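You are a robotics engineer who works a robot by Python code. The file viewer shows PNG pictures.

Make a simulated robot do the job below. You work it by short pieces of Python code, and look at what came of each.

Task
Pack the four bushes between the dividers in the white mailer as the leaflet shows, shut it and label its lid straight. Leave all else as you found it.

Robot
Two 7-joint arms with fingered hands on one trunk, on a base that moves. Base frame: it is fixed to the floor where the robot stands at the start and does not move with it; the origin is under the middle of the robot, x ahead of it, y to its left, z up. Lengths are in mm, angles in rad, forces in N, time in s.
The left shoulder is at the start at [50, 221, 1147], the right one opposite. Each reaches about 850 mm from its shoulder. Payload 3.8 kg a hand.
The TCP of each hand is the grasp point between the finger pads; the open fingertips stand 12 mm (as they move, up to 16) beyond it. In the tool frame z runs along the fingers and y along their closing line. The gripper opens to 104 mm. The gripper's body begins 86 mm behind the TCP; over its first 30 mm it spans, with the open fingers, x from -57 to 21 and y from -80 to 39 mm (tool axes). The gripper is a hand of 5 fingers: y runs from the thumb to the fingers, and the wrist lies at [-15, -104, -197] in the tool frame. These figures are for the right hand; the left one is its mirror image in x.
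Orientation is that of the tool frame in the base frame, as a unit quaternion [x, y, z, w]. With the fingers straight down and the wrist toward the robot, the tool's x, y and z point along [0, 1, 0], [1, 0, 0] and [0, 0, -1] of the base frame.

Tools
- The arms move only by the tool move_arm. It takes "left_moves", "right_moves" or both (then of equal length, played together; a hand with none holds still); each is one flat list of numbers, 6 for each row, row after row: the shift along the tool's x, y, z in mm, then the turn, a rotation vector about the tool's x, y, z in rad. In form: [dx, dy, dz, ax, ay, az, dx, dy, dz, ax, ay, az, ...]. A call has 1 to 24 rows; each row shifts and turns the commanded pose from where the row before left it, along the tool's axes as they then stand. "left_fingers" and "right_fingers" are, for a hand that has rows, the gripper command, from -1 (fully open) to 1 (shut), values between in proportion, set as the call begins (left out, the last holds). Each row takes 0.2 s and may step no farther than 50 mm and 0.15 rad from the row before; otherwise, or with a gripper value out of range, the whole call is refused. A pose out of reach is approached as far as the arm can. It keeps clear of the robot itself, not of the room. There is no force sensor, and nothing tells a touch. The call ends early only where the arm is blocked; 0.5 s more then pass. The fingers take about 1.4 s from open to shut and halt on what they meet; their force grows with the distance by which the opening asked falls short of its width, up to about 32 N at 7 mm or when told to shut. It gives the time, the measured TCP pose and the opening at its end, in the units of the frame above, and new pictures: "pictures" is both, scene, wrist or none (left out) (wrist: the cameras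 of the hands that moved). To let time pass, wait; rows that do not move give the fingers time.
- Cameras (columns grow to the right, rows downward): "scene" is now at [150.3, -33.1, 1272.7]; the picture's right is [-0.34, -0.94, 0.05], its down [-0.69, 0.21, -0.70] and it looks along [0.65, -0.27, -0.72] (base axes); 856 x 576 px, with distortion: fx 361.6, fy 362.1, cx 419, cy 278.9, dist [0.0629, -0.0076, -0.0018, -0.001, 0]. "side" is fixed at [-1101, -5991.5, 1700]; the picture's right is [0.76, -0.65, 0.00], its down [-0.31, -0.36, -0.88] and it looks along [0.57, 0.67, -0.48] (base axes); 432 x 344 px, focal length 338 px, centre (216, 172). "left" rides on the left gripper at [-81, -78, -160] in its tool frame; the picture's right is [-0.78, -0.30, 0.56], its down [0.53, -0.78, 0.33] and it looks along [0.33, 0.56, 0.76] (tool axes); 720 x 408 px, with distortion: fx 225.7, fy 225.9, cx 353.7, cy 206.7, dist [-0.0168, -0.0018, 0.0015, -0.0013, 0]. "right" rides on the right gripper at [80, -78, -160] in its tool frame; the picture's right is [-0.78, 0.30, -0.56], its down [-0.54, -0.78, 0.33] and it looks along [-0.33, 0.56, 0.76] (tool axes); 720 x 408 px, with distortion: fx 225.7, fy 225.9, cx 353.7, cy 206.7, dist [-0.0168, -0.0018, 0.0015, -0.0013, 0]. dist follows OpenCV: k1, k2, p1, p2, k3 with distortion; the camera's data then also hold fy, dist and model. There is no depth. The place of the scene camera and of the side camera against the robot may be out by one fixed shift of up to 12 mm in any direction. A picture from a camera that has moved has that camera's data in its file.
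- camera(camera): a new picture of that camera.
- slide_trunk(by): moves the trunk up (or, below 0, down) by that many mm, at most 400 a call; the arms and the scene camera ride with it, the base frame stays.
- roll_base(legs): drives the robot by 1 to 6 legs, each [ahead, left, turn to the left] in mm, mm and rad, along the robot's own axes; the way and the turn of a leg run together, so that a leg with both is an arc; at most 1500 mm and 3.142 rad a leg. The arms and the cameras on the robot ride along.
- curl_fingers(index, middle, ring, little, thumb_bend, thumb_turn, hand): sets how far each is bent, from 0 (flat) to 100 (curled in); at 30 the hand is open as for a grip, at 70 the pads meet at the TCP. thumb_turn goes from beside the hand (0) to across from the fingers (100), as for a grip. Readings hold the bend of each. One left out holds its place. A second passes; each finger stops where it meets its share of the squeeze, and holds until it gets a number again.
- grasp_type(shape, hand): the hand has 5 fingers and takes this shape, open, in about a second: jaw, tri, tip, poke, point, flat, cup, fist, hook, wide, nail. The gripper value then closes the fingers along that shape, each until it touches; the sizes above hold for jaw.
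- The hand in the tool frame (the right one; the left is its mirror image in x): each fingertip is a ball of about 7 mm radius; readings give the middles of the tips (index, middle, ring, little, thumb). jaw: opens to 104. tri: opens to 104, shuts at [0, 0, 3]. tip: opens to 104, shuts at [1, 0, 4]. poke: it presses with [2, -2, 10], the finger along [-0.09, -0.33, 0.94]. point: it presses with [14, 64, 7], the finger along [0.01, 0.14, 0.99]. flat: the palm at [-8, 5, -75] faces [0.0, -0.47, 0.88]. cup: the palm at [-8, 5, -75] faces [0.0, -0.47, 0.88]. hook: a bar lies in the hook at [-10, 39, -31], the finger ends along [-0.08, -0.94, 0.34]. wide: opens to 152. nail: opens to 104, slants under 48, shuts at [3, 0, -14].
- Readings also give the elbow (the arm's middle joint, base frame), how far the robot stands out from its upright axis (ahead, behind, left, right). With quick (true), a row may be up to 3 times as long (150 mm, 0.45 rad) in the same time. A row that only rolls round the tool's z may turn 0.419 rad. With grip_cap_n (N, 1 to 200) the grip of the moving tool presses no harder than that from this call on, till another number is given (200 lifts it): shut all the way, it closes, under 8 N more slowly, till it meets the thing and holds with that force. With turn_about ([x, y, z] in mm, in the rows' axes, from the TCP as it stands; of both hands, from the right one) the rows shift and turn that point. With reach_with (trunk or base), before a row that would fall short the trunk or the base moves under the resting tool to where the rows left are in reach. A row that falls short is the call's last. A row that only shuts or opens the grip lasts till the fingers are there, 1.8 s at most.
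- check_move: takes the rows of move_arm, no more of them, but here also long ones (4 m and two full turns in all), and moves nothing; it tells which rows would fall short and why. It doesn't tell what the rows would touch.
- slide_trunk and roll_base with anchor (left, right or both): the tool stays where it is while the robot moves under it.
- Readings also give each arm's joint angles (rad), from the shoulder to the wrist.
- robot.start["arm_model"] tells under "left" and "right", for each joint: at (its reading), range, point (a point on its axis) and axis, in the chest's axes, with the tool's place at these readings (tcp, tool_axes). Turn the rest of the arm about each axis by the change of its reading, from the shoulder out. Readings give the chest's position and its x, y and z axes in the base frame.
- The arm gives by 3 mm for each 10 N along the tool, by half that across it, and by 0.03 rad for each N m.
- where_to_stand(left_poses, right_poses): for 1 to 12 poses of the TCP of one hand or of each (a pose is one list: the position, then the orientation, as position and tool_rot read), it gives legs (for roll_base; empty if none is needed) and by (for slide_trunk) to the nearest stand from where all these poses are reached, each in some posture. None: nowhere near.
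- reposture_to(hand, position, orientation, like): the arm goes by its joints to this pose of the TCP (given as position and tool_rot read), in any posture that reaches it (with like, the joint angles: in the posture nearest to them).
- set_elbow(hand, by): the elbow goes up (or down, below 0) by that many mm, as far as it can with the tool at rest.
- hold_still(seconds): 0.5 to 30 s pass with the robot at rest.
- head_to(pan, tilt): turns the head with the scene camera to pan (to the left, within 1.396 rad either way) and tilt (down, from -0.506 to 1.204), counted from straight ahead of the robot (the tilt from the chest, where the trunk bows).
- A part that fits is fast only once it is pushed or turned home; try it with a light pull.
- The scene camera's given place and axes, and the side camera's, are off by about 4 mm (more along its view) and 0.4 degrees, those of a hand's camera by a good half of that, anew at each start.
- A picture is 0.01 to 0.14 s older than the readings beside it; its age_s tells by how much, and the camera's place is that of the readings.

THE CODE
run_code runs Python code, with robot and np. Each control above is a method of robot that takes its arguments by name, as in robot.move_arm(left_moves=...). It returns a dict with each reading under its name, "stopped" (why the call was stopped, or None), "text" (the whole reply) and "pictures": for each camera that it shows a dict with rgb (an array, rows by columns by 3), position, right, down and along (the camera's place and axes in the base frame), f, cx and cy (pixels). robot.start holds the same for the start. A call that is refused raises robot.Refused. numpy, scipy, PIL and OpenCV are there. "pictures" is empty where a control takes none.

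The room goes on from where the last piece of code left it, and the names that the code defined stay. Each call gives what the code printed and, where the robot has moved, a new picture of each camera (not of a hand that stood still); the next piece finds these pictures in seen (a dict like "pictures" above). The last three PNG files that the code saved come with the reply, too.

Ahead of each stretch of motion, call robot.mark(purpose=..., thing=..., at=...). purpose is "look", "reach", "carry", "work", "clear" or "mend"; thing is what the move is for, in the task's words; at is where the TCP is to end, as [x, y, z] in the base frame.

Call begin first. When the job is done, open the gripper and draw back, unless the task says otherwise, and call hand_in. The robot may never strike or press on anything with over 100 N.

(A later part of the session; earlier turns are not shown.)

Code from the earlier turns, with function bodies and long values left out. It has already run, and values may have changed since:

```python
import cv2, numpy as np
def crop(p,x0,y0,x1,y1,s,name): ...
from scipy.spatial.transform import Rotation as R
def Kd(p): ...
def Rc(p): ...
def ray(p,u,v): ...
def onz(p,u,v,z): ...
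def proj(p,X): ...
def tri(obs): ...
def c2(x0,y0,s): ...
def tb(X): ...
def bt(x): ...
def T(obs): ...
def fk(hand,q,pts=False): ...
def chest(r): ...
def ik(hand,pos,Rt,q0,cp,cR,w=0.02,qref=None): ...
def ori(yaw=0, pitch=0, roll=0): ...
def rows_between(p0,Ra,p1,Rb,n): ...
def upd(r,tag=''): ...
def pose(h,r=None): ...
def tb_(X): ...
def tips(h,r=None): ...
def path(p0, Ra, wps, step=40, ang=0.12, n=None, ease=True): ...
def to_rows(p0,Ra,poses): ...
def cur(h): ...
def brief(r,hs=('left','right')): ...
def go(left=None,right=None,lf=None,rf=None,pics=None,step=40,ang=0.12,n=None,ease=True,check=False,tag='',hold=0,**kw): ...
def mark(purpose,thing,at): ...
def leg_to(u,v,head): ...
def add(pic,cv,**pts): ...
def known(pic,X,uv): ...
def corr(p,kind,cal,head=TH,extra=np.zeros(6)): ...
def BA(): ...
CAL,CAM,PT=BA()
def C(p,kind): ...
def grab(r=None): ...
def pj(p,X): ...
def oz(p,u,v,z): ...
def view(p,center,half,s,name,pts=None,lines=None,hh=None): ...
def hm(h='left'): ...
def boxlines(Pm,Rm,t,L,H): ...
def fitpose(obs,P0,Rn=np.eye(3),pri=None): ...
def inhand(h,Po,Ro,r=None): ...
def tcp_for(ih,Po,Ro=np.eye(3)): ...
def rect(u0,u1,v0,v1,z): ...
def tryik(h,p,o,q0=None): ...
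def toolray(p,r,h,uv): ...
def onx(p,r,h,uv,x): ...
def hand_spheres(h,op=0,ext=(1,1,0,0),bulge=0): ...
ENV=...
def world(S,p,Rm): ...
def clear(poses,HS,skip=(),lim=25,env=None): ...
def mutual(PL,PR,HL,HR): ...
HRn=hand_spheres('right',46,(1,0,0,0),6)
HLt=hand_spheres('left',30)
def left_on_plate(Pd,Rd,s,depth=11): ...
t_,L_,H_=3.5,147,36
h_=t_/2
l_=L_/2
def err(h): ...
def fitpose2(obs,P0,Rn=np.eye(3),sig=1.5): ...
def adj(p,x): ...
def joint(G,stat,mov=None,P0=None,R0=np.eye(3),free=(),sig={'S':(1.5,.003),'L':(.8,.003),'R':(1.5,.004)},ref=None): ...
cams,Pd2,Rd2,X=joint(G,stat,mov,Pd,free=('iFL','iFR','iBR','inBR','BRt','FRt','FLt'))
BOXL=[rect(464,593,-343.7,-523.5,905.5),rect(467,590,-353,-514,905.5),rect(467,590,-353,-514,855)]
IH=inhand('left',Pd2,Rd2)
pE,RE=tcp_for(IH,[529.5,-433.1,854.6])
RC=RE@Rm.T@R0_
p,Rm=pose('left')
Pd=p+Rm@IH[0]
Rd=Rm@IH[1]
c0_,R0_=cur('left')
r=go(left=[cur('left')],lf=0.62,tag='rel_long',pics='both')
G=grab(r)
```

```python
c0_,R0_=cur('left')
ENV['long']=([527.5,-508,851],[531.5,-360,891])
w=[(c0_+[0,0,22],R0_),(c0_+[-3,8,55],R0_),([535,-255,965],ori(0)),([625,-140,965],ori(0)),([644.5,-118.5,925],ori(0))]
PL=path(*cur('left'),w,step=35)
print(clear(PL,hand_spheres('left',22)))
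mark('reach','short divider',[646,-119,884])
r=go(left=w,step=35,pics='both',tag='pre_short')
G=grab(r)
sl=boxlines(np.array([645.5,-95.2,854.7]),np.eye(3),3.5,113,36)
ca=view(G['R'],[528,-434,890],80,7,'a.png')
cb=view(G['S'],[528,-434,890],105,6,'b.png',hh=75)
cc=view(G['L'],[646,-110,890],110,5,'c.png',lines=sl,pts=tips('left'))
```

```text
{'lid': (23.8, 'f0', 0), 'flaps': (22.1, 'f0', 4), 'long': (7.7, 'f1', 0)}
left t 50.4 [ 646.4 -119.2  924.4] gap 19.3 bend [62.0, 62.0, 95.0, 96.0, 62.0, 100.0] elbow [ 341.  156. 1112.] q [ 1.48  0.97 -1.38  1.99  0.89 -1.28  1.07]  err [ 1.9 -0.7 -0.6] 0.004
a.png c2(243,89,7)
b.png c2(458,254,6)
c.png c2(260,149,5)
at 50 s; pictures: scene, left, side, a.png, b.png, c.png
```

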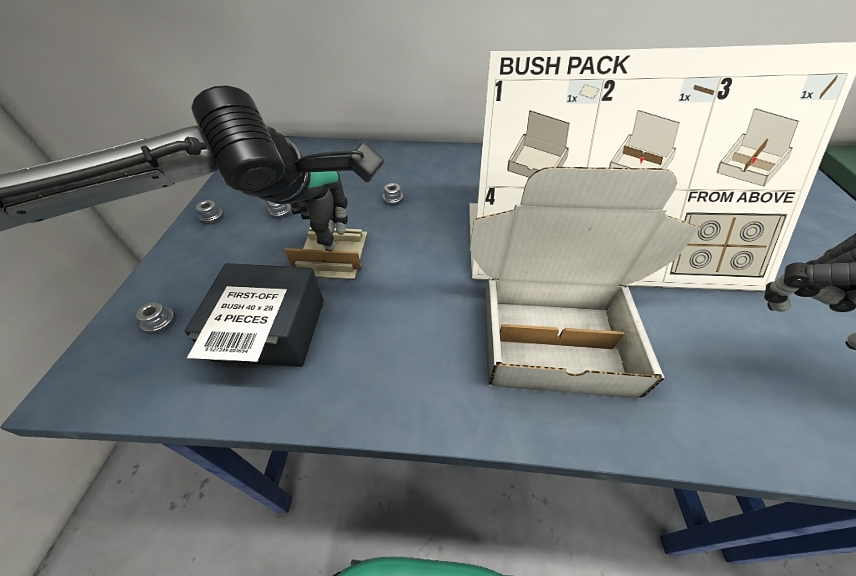

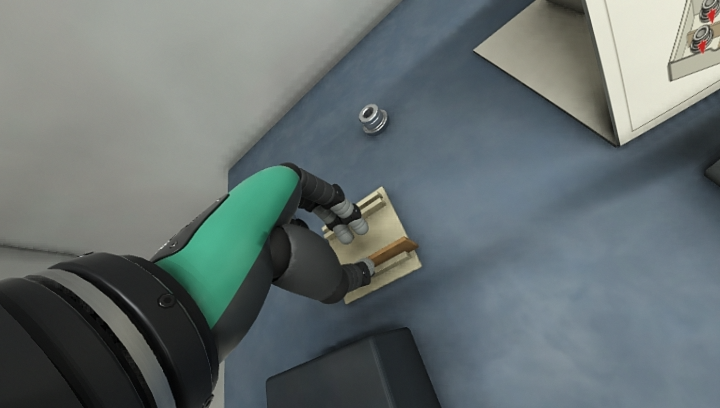

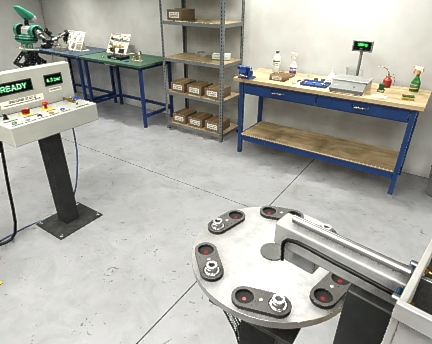

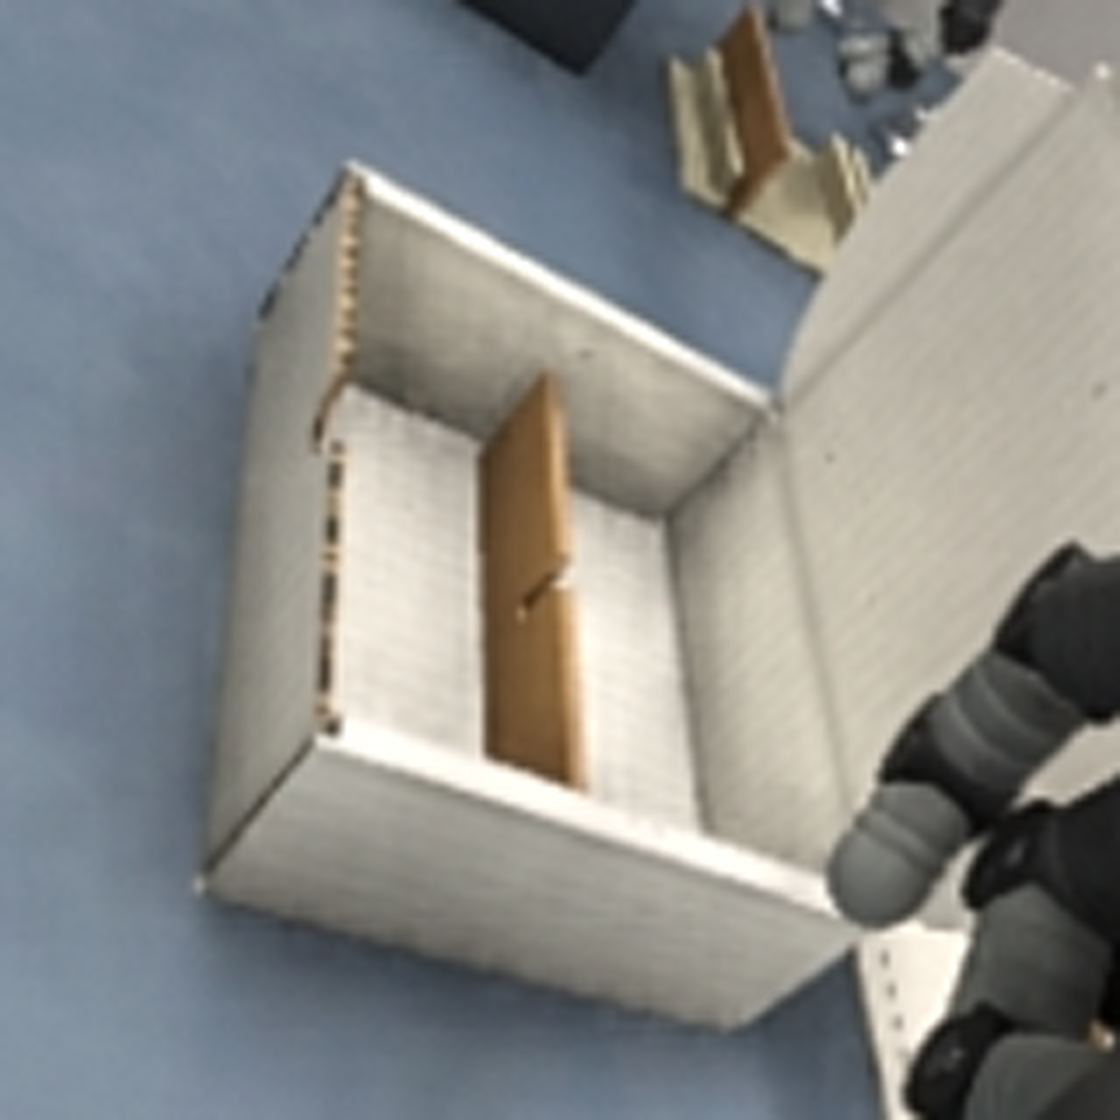

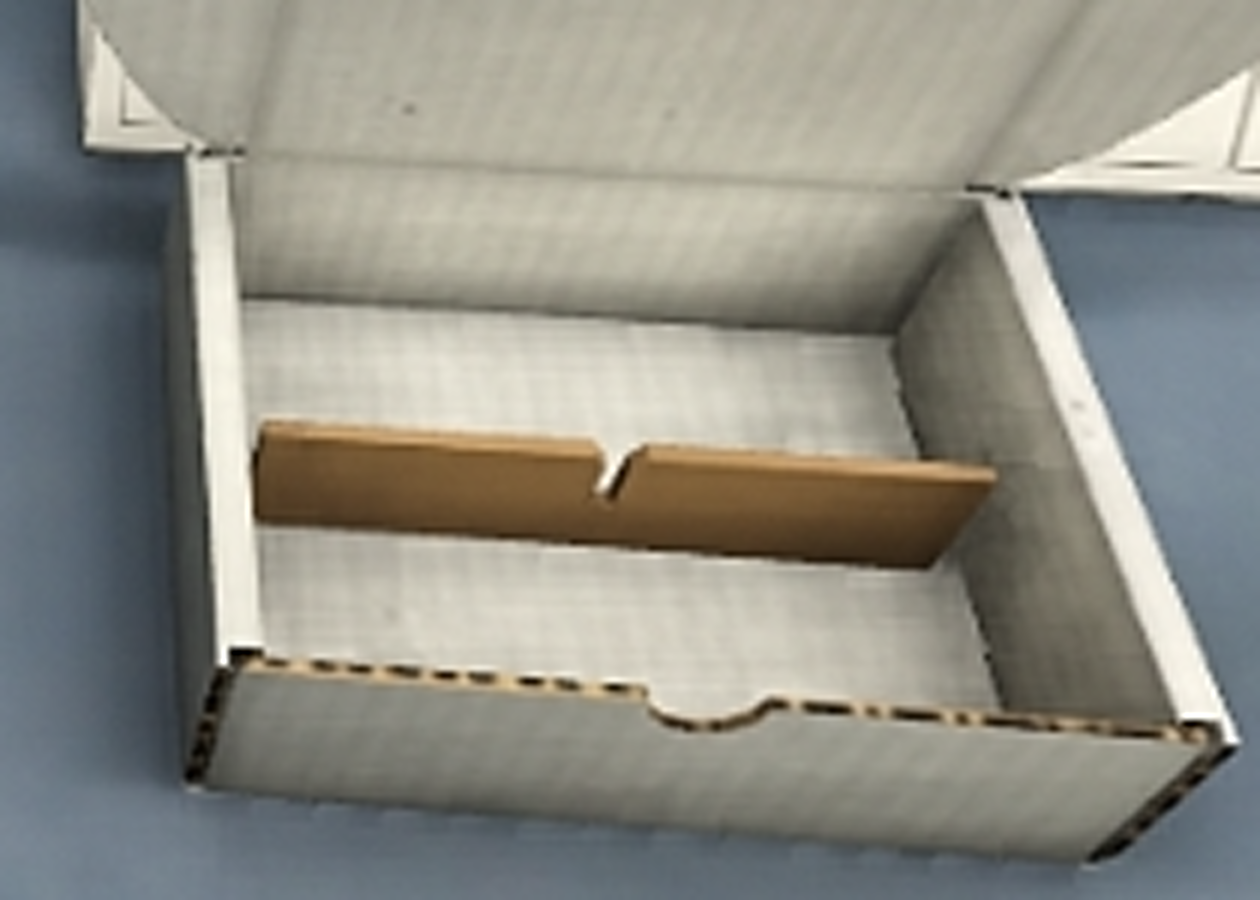

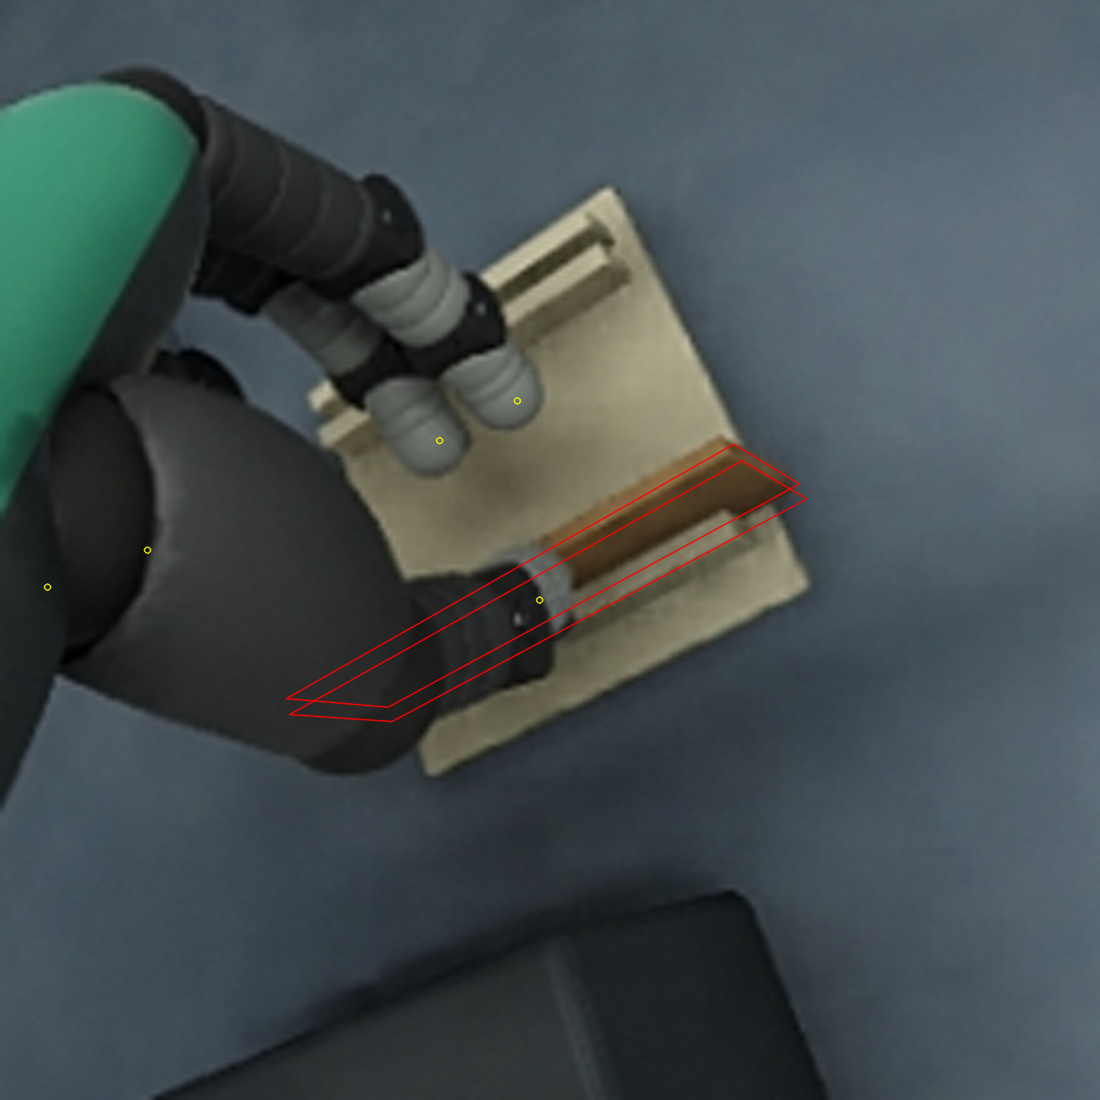

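```python
PT.update(X)
stat={'S':dict(FLt=cb(218,668),FRt=cb(1239,742),BLt=cb(187,153),iFL=cb(262,648),iFR=cb(1181,718),FLb=cb(192,788),FRb=cb(1092,864),notchL=cb(647,688),notchR=cb(776,701),dot2=cb(408,107),BRt=cb(1022,195),inBR=cb(895,337)),
'R':dict(FLt=ca(352,163),FRt=ca(322,737),FLb=ca(257,324),FRb=ca(201,886),dot2=ca(830,456),dot1=ca(1099,389),notchL=ca(347,379),notchR=ca(337,443),iFR=ca(344,721))}
mov=[('S',(h_,l_,H_),cb(264,421)),('S',(-h_,l_,0),cb(254,522)),('S',(-h_,-l_,0),cb(931,567)),('S',(h_,-l_,H_),cb(996,467)),('S',(h_,5.8,H_),cb(594,440)),('S',(h_,-5.8,H_),cb(648,445)),('R',(h_,l_,H_),ca(553,372)),('R',(-h_,l_,0),ca(479,455)),('R',(h_,5.8,H_),ca(570,555))]
cams,PL1,RL1,_=joint(G,stat,mov,np.array([529.5,-433.5,854.5]))
mark('reach','short divider',[646,-119,883])
r=go(left=[([644.5,-119,883],ori(0))],step=16,tag='at_short')
r=go(left=[cur('left')],lf=1,grip_cap_n=6,tag='grip_short');hm()
mark('carry','short divider',[505,-433,883])
c0_,R0_=cur('left')
r=go(left=[(c0_+[0,0,18],R0_),(c0_+[0,-4,40],R0_)],step=12,pics='both',tag='lift_short');hm()
G=grab(r)
p,Rm=pose('left');Ps=p+np.array([0,24,-28])
cb=view(G['S'],Ps,60,10,'b.png',hh=40)
cc=view(G['L'],Ps+[0,-30,0],60,10,'c.png',hh=50)
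ca=view(G['R'],Ps,40,12,'a.png')
```

```text
obj [ 529.9 -433.3  854.2] rot [-0.3 -1.5 -0.3] res [ 0.3  0.1 -2.  -0.  -0.   0.1 -0.2 -0.2 -0.   0.2  0.6 -0.   0.4  0.
 -0.1  0.5  0.  -0.4]
{'S': (array([0.5, 0.3, 0. ]), array([-0.5,  0.4,  1.5])), 'R': (array([-0.4, -1.7,  1. ]), array([ 2.5, -1.8,  0.7]))}
{}
left t 51.6 [ 645.6 -119.3  881.1] gap 19.3 bend [62.0, 62.0, 95.0, 96.0, 62.0, 100.0] elbow [ 338.  154. 1099.] q [ 1.44  0.97 -1.45  1.97  0.82 -1.21  1.12]  err [ 1.1 -0.3 -1.9] 0.004
left t 53.0 [ 645.7 -119.1  881.2] gap 2.5 bend [70.0, 70.0, 97.0, 98.0, 68.0, 100.0] elbow [ 339.  152. 1099.] q [ 1.44  0.97 -1.45  1.97  0.82 -1.21  1.12]  err [ 1.2 -0.1 -1.8] 0.004
tri [70.0, 70.0, 97.0, 98.0, 68.0, 100.0] [[-8.5, 5.7, 3.8], [8.6, 6.2, 3.7], [25.3, -7.3, -58.7], [35.9, -8.1, -63.8], [0.0, -9.3, 3.5]] 2.5
left t 54.4 [ 645.7 -124.4  923.3] gap 0.0 bend [70.0, 70.0, 100.0, 100.0, 69.0, 100.0] elbow [ 344.  150. 1108.] q [ 1.49  0.96 -1.4   1.99  0.89 -1.28  1.09]  err [ 1.2 -1.4  0.3] 0.004
tri [70.0, 70.0, 100.0, 100.0, 69.0, 100.0] [[-8.5, 5.7, 3.8], [7.7, 4.9, 3.5], [24.3, -4.5, -65.0], [37.5, -5.9, -70.0], [0.0, -9.3, 3.5]] 0.0
b.png c2(264,208,10)
c.png c2(319,200,10)
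a.png c2(314,59,12)
at 54 s; pictures: scene, left, side, b.png, c.png, a.png
```

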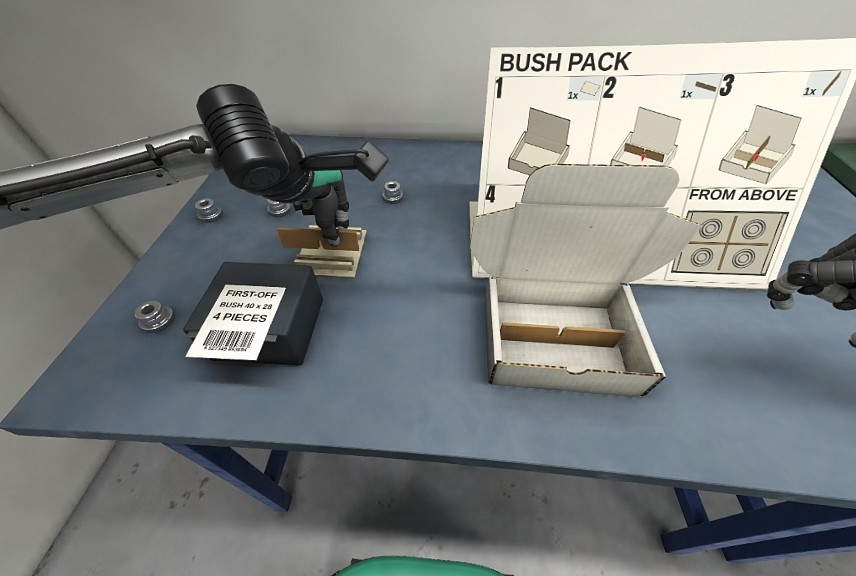

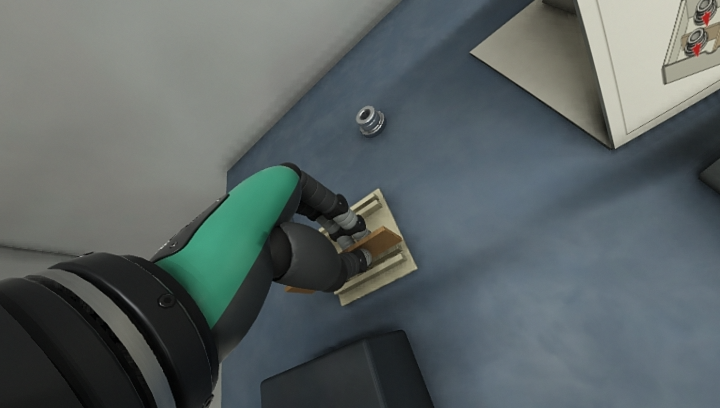

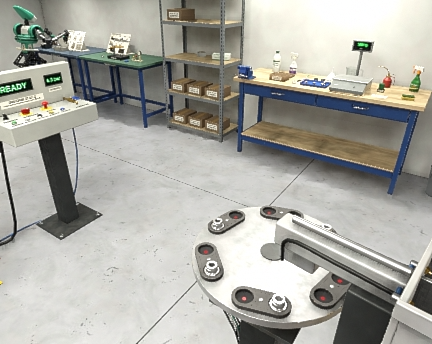

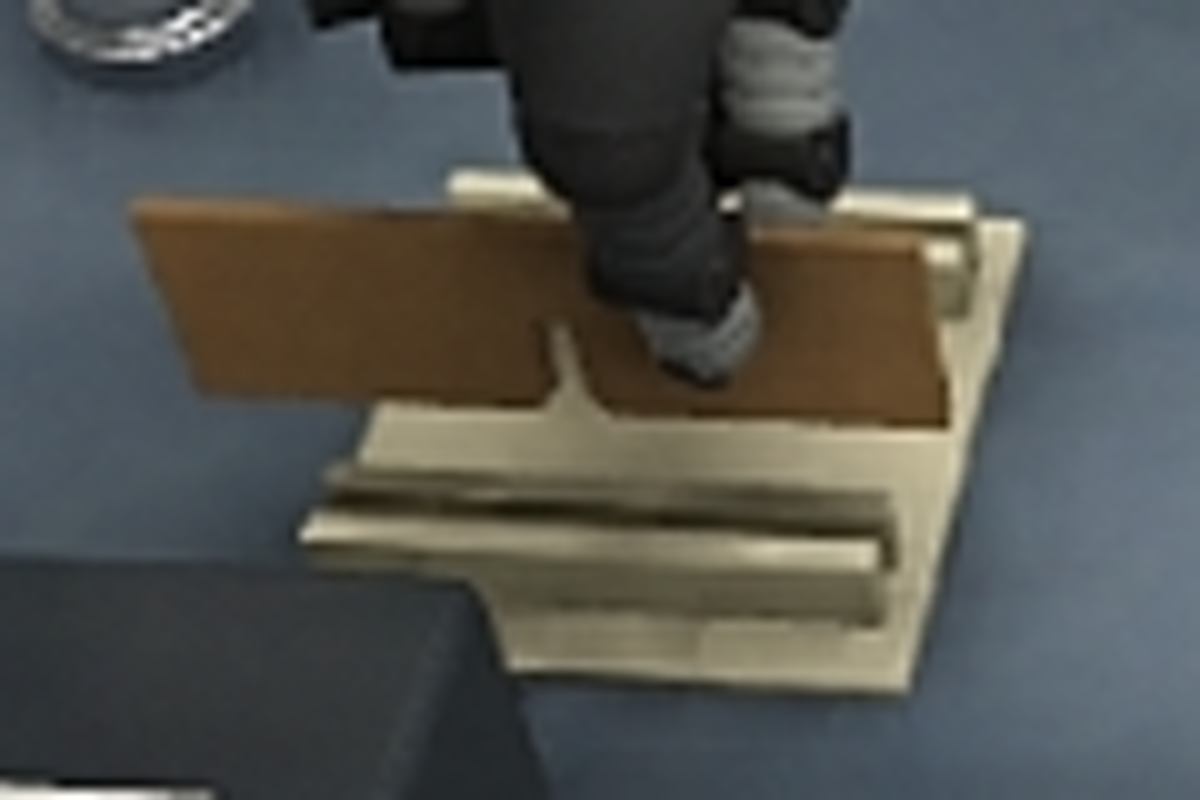

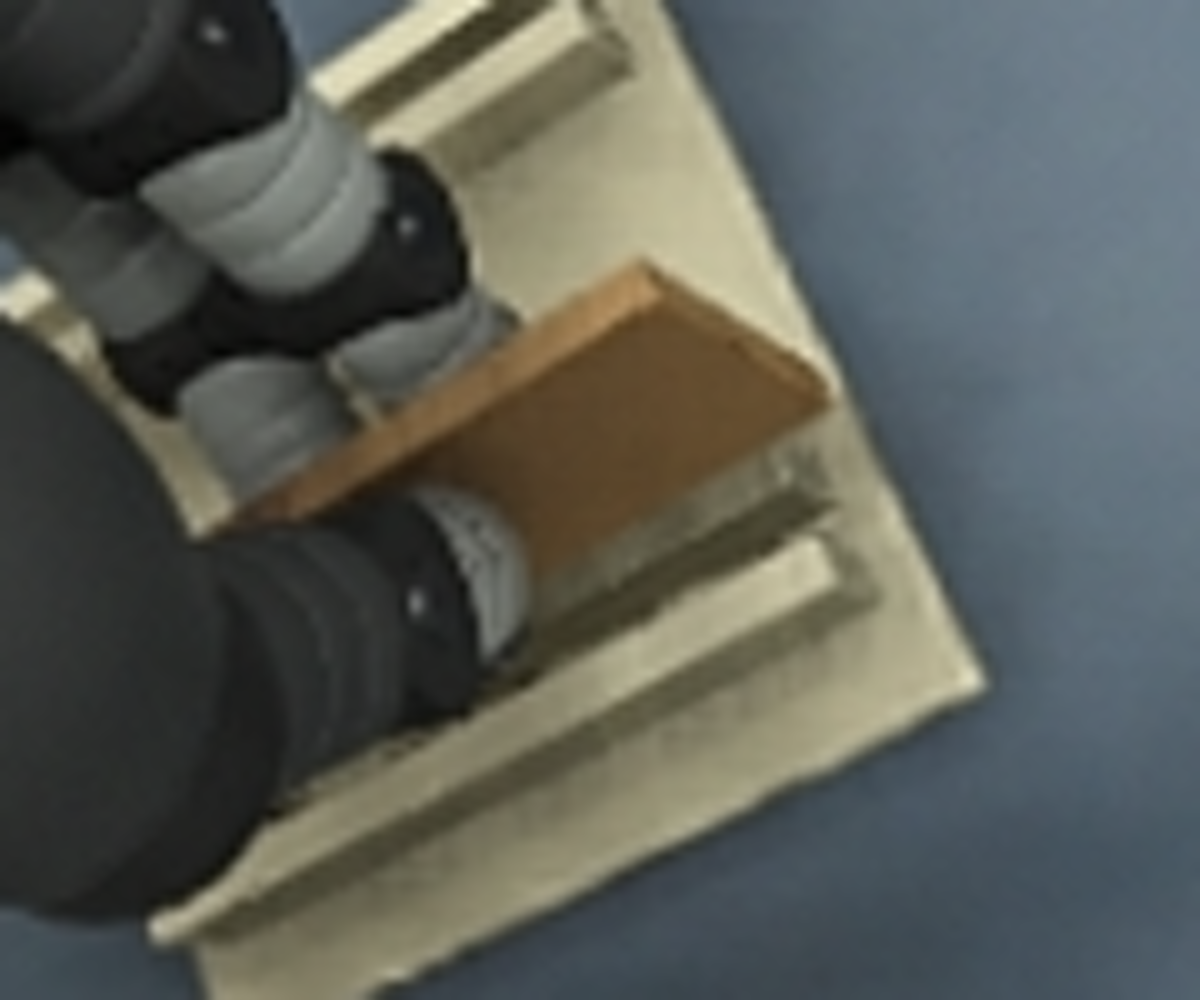

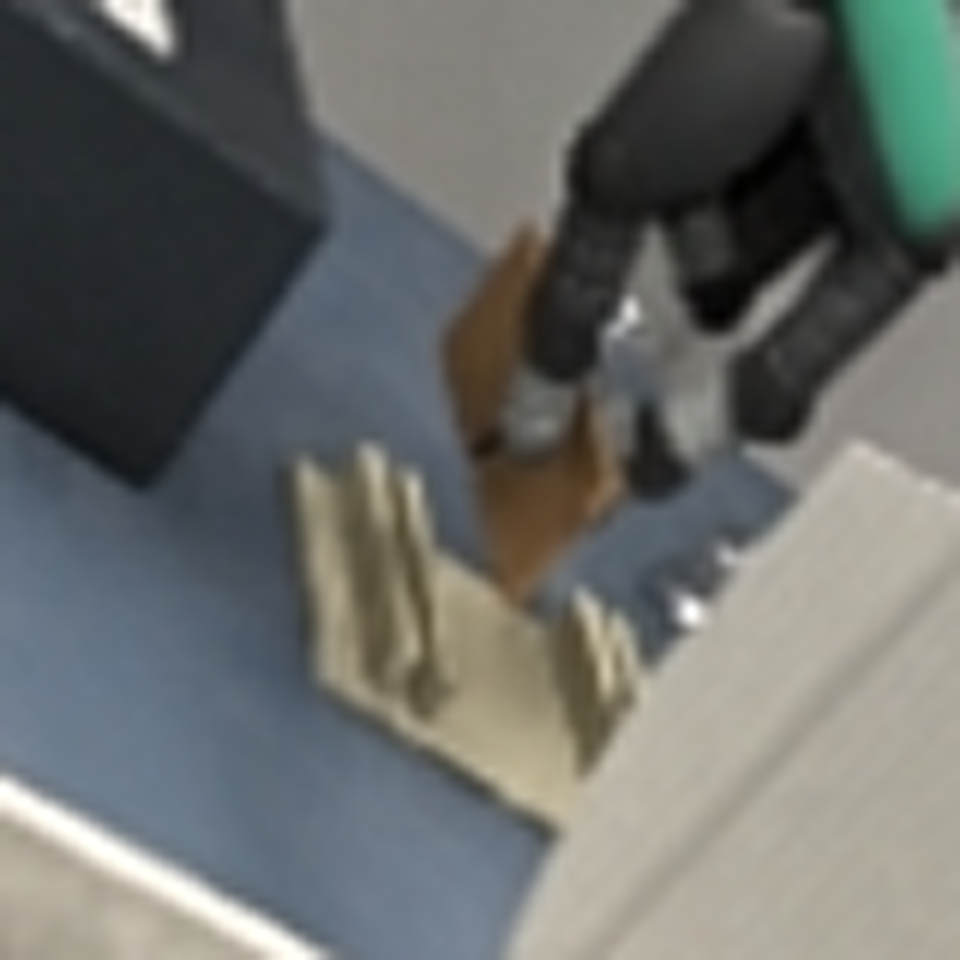

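```python
s_=56.5
obs=[(G['S'],(h_,s_,H_),cb(132,198)),(G['S'],(-h_,s_,0),cb(197,395)),(G['S'],(h_,-s_,H_),cb(922,234)),(G['S'],(-h_,-s_,0),cb(949,430)),
(G['L'],(h_,-s_,H_),cc(641,258)),(G['L'],(-h_,-s_,H_),cc(662,290)),(G['L'],(-h_,-s_,0),cc(835,404)),(G['L'],(-h_,s_,H_),(286,292)),
(G['R'],(-h_,-s_,0),ca(508,603)),(G['R'],(h_,-s_,H_),ca(622,492)),(G['R'],(-h_,s_,0),ca(441,345))]
obs=[o for i,o in enumerate(obs) if i!=7]
Ps,Rs=fitpose2(obs,Ps)
IH=inhand('left',Ps,Rs);print(IH[0])
Rz=lambda a:R.from_euler('z',a,degrees=True).as_matrix()
pT,RT=tcp_for(IH,[525,-433.3,914],Rz(-90));print(pT)
e=np.array([1.7,-0.9,0])
c0_,R0_=cur('left')
w=[([640,-165,945],R0_),([570,-225,955],ori(-25)),([490,-300,955],ori(-68)),(pT-e+[-14,40,6],RT),(pT-e,RT)]
PL=path(*cur('left'),w,step=22,ang=0.075)
PS_=(np.array([np.r_[IH[0]+IH[1]@np.array([0,y,z]),2] for y in np.linspace(-55,55,12) for z in (2,34)]),['plate']*24)
print(len(PL),clear(PL,hand_spheres('left',4),skip=('short',)),clear(PL,PS_,skip=('short',)),mutual(PL,[pose('right')]*len(PL),HLt,HRn))
go(left=w,step=22,ang=0.075,check=True)
```

```text
fit [644.6 -97.8 895.2] rot deg [1.  0.3 1.1] +- [0.3 0.6 0.3] shifts [-0.8 -0.1  0.3  0.1  0.3 -0.4] res [ 0.1 -0.2 -0.   0.1 -0.  -0.1 -0.1  0.1  0.1 -0.1 -0.2  0.3  0.1 -0.2
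 -0.1  0.4  0.1 -0.2 -0.  -0.2]
[26.63254707 -1.01651481 28.10170207]
[ 498.85364149 -433.80246228  942.5682865 ]
27 {} {'wallF': (8.6, 'plate', 26), 'wallL': (17.5, 'plate', 22), 'flaps': (9.7, 'plate', 26), 'lid': (9.7, 'plate', 26), 'wallB': (13.7, 'plate', 26), 'long': (23.0, 'plate', 26)} (108.7, 'f0', 'f0', 26)
27 rows; every row is in reach
left fingertips at the last pose, as now bent (base frame): [[592.0, -288.0, 939.0], [608.0, -283.0, 938.0], [623.0, -268.0, 1007.0], [634.0, -264.0, 1012.0], [597.0, -271.0, 939.0]]
at 54 s; pictures: scene, side
```

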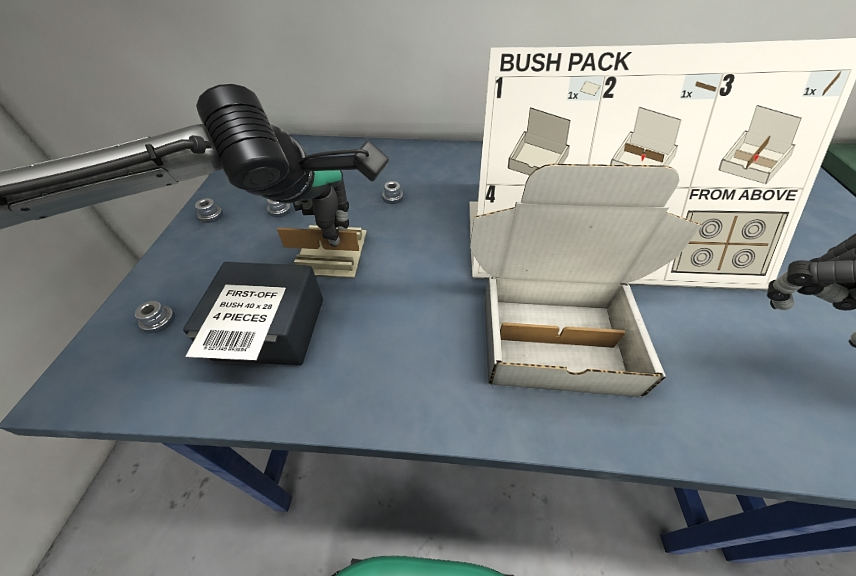

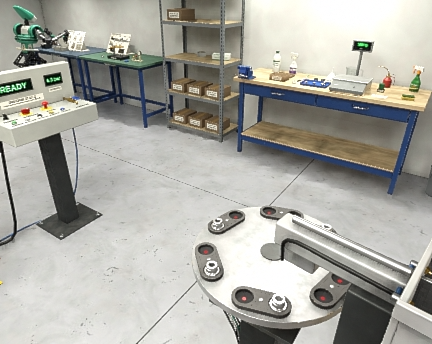

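```python
r=go(left=w,step=22,ang=0.075,n=24,pics='both',tag='hover_short');hm()
G=grab(r)
p,Rm=pose('left');Ps=p+Rm@IH[0];Rs=Rm@IH[1];print(Ps)
ca=view(G['R'],[528,-434,900],80,7,'a.png')
cb=view(G['S'],[528,-434,900],105,6,'b.png',hh=80)
cc=view(G['L'],[520,-440,890],130,5,'c.png',hh=120)
```

```text
left t 59.7 [ 499.1 -434.5  941.2] gap 0.0 bend [70.0, 70.0, 100.0, 100.0, 69.0, 100.0] elbow [ 440.  -13. 1099.] q [ 1.53  0.3  -1.4   1.74  1.54 -1.07 -0.18]  err [ 1.9 -1.6 -1.4] 0.006
tri [70.0, 70.0, 100.0, 100.0, 69.0, 100.0] [[-8.5, 5.7, 3.8], [8.7, 6.0, 3.8], [25.2, -3.9, -66.4], [37.5, -5.9, -70.0], [0.0, -9.3, 3.5]] 0.0
[ 525.23912808 -433.85856296  912.65488653]
a.png c2(246,86,7)
b.png c2(461,244,6)
c.png c2(236,143,5)
at 60 s; pictures: scene, left, side, a.png, b.png, c.png
```

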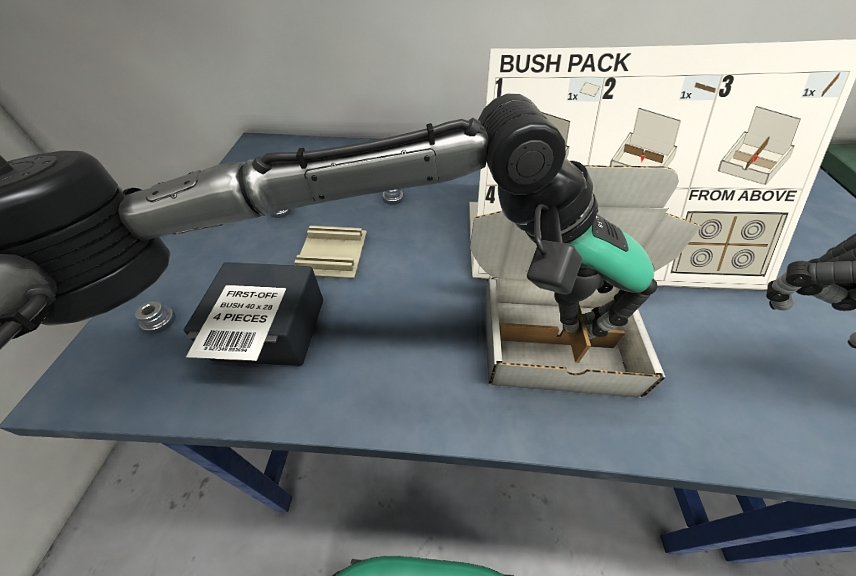

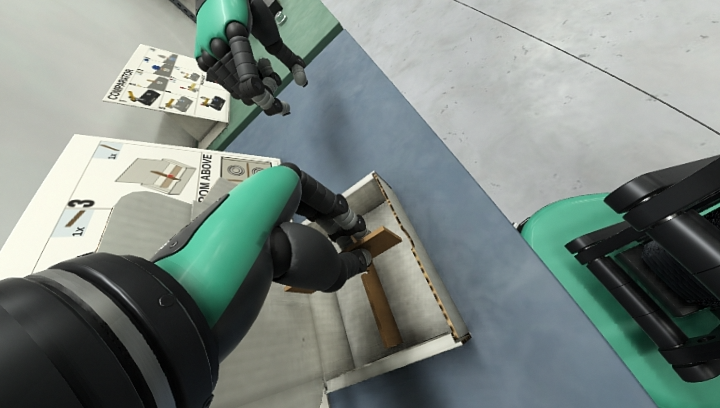

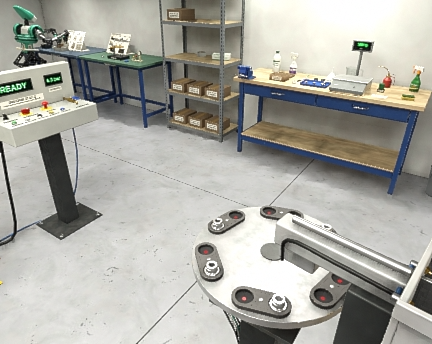

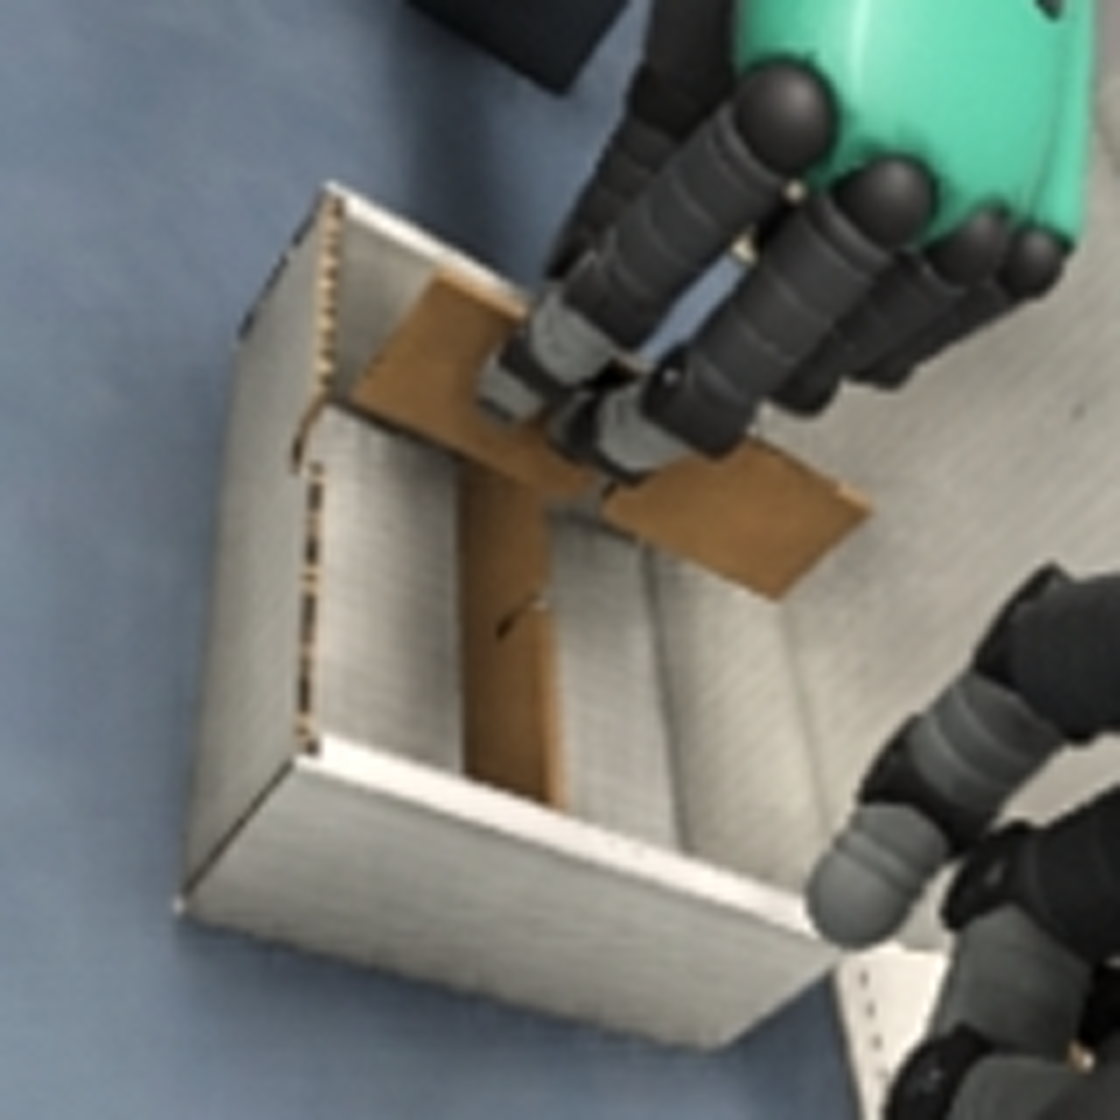

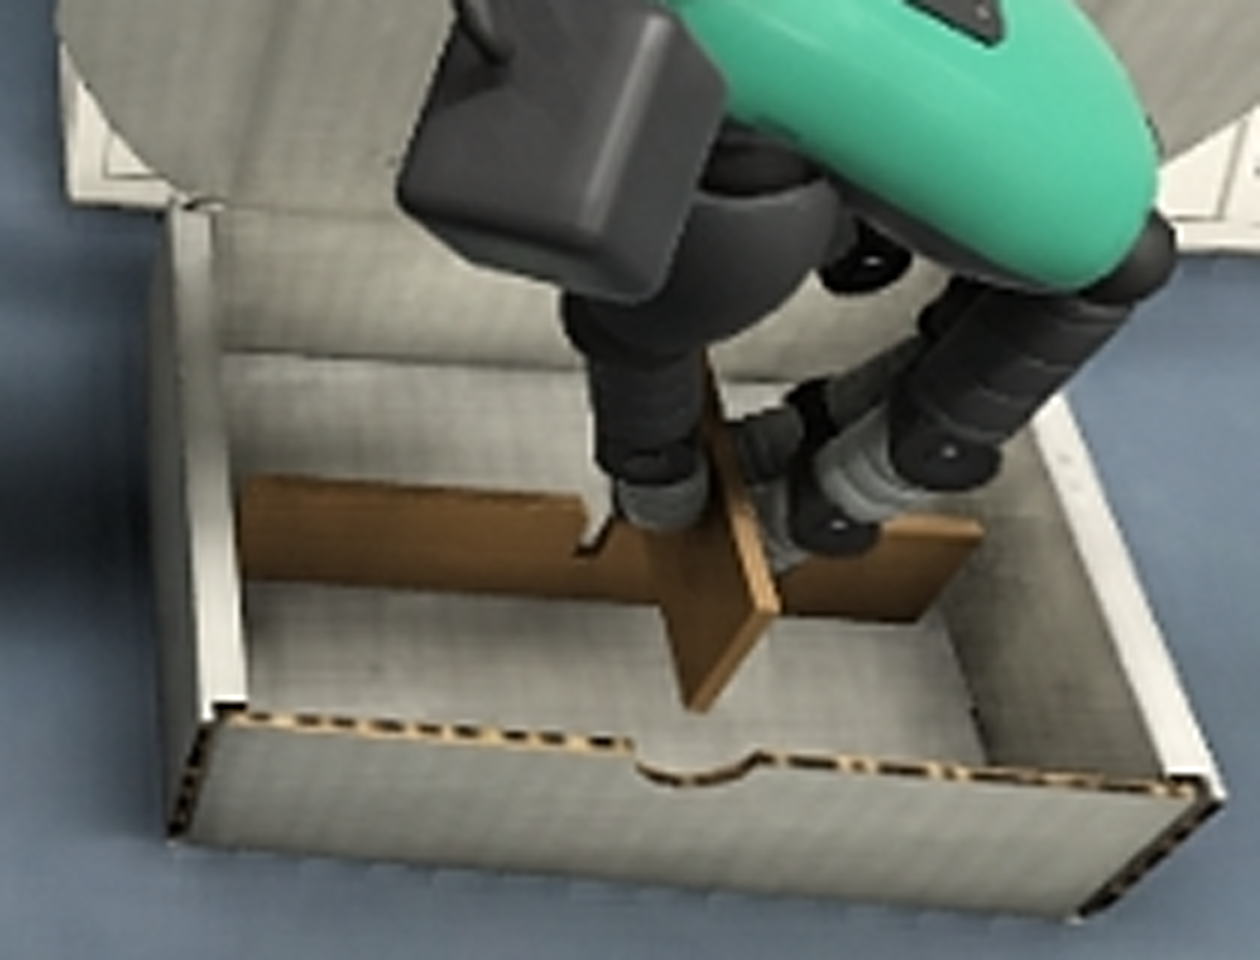

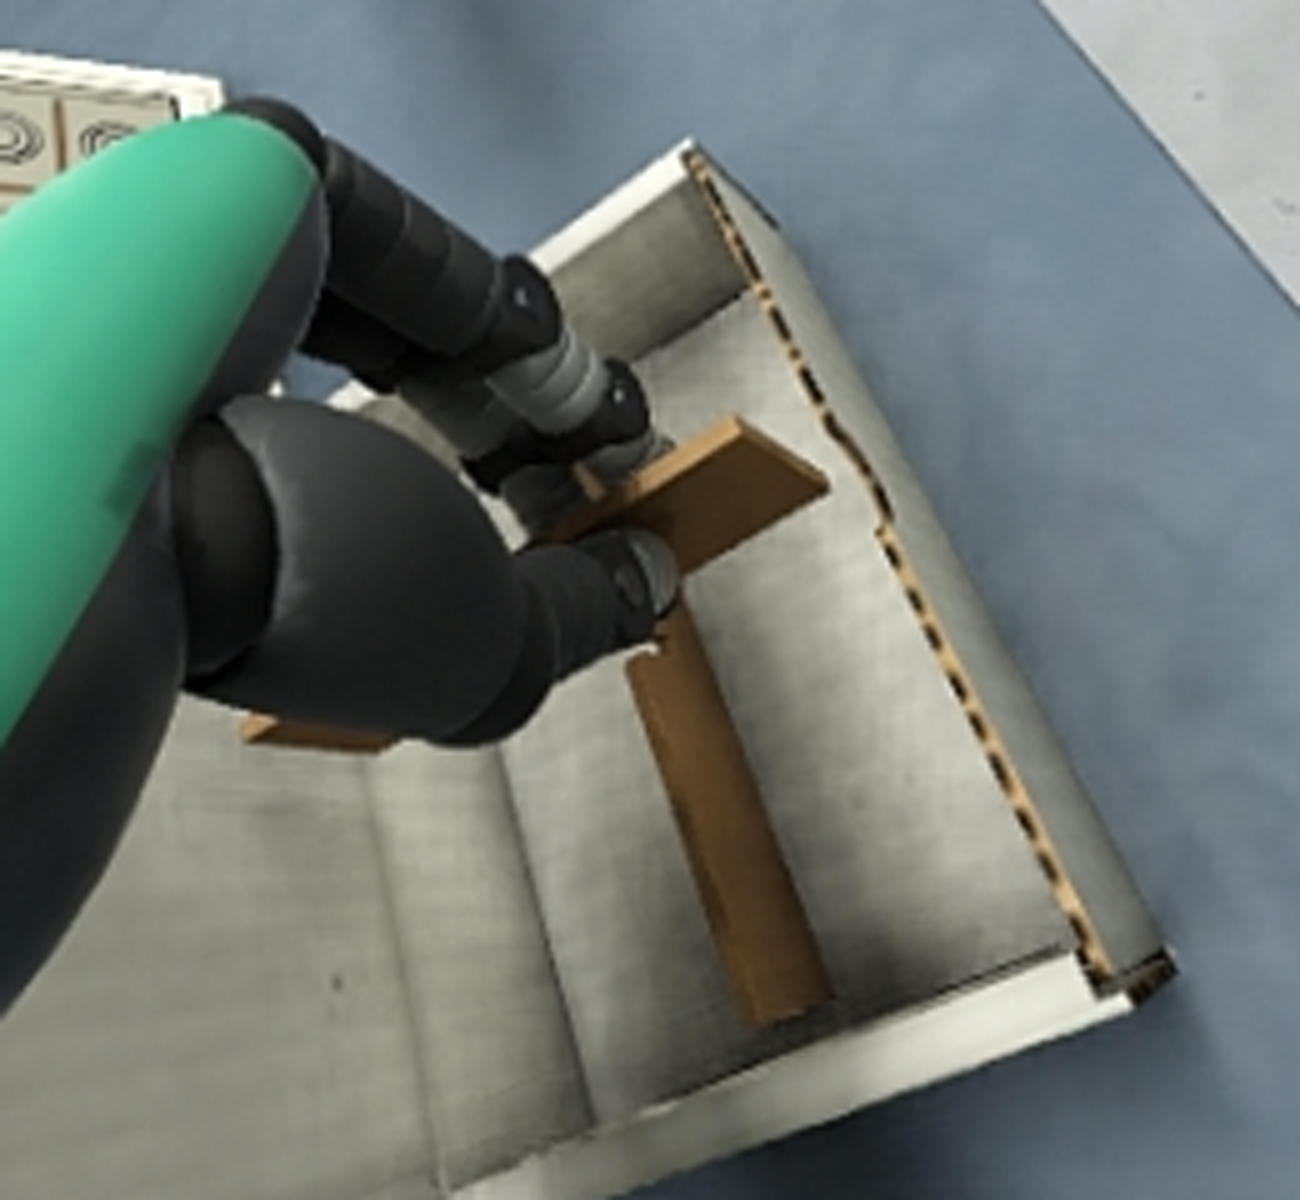

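```python
for n,m in dict(lTL=(h_,l_,H_),lTR=(h_,-l_,H_),lBR=(-h_,-l_,0),lBL=(-h_,l_,0),lSL=(h_,5.8,H_)).items(): PT[n]=PL1+np.array(m)
stat={'S':dict(FLt=cb(201,721),FRt=cb(1225,797),BLt=cb(170,206),iFL=cb(246,701),iFR=cb(1166,773),FLb=cb(175,841),FRb=cb(1076,919),notchL=cb(634,742),notchR=cb(760,754),lTL=cb(247,474),lTR=cb(982,521),lBR=cb(914,622),lSL=cb(579,496)),
'R':dict(FLt=ca(331,184),FRt=ca(301,758),FLb=ca(237,345),FRb=ca(180,907),dot1=ca(1078,410),notchL=ca(326,400),notchR=ca(316,465),iFR=ca(323,742)),
'L':dict(FLt=cc(1135,1006),FRt=cc(690,139),FLb=cc(1180,970),dot2=cc(337,982),notchL=cc(881,533),lTL=cc(750,1026),lBL=cc(834,994),lSL=cc(626,660),iFL=cc(1072,952))}
mov=[('S',(-h_,-s_,H_),cb(759,613)),('S',(h_,-s_,H_),cb(780,612)),('S',(-h_,-s_,0),cb(685,710)),('S',(h_,-s_,0),cb(706,712)),
('R',(-h_,-s_,H_),ca(443,265)),('R',(h_,-s_,0),ca(353,402)),('R',(h_,s_,H_),ca(875,512)),('R',(h_,s_,0),ca(779,602)),('R',(h_,5.8,0),ca(602,514)),
('L',(h_,-s_,H_),cc(735,415)),('L',(-h_,-s_,H_),cc(744,430)),('L',(-h_,-s_,0),cc(832,490)),('L',(-h_,s_,H_),cc(243,740)),('L',(-h_,s_,0),cc(378,753))]
cams,Ps2,Rs2,X2=joint(G,stat,mov,Ps,Rz(-90),free=('lTL','lTR','lBR','lBL','lSL'))
Ll=boxlines(PL1,np.eye(3),t_,L_,H_);Sl=boxlines(Ps2,Rs2,t_,113,H_)
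view(cams['L'],[520,-440,890],130,5,'c.png',hh=120,lines=Ll+Sl)
view(cams['R'],[528,-434,900],80,7,'a.png',lines=Ll+Sl)
```

```text
obj [ 523.8 -431.   914.6] rot [ 1.8  0.2 -0.2] res [-0.  -0.8  0.1 -0.3  0.1  0.3 -0.   0.2 -0.2  0.   0.1 -0.  -0.  -0.1
 -0.3  0.1  0.5  1.   0.1 -0.4 -0.   0.3  0.7 -0.  -0.1 -0.1 -0.2  0.2]
{'S': (array([ 0.2, -0.4, -0.5]), array([ 1.1, -1. ,  1.1])), 'R': (array([-0.4, -1.2,  1.3]), array([ 1.2, -0.4, -0.4])), 'L': (array([ 0.6,  0.8, -1.1]), array([ 2.4, -0.4, -4.6]))}
{'lBL': [528.6, -360.5, 854.5], 'lBR': [527.6, -507.1, 854.1], 'lSL': [530.5, -429.0, 890.0], 'lTL': [531.2, -359.9, 889.5], 'lTR': [530.3, -507.7, 889.9]}
c.png c2(235,141,5)
a.png c2(246,86,7)
at 60 s; pictures: c.png, a.png
```

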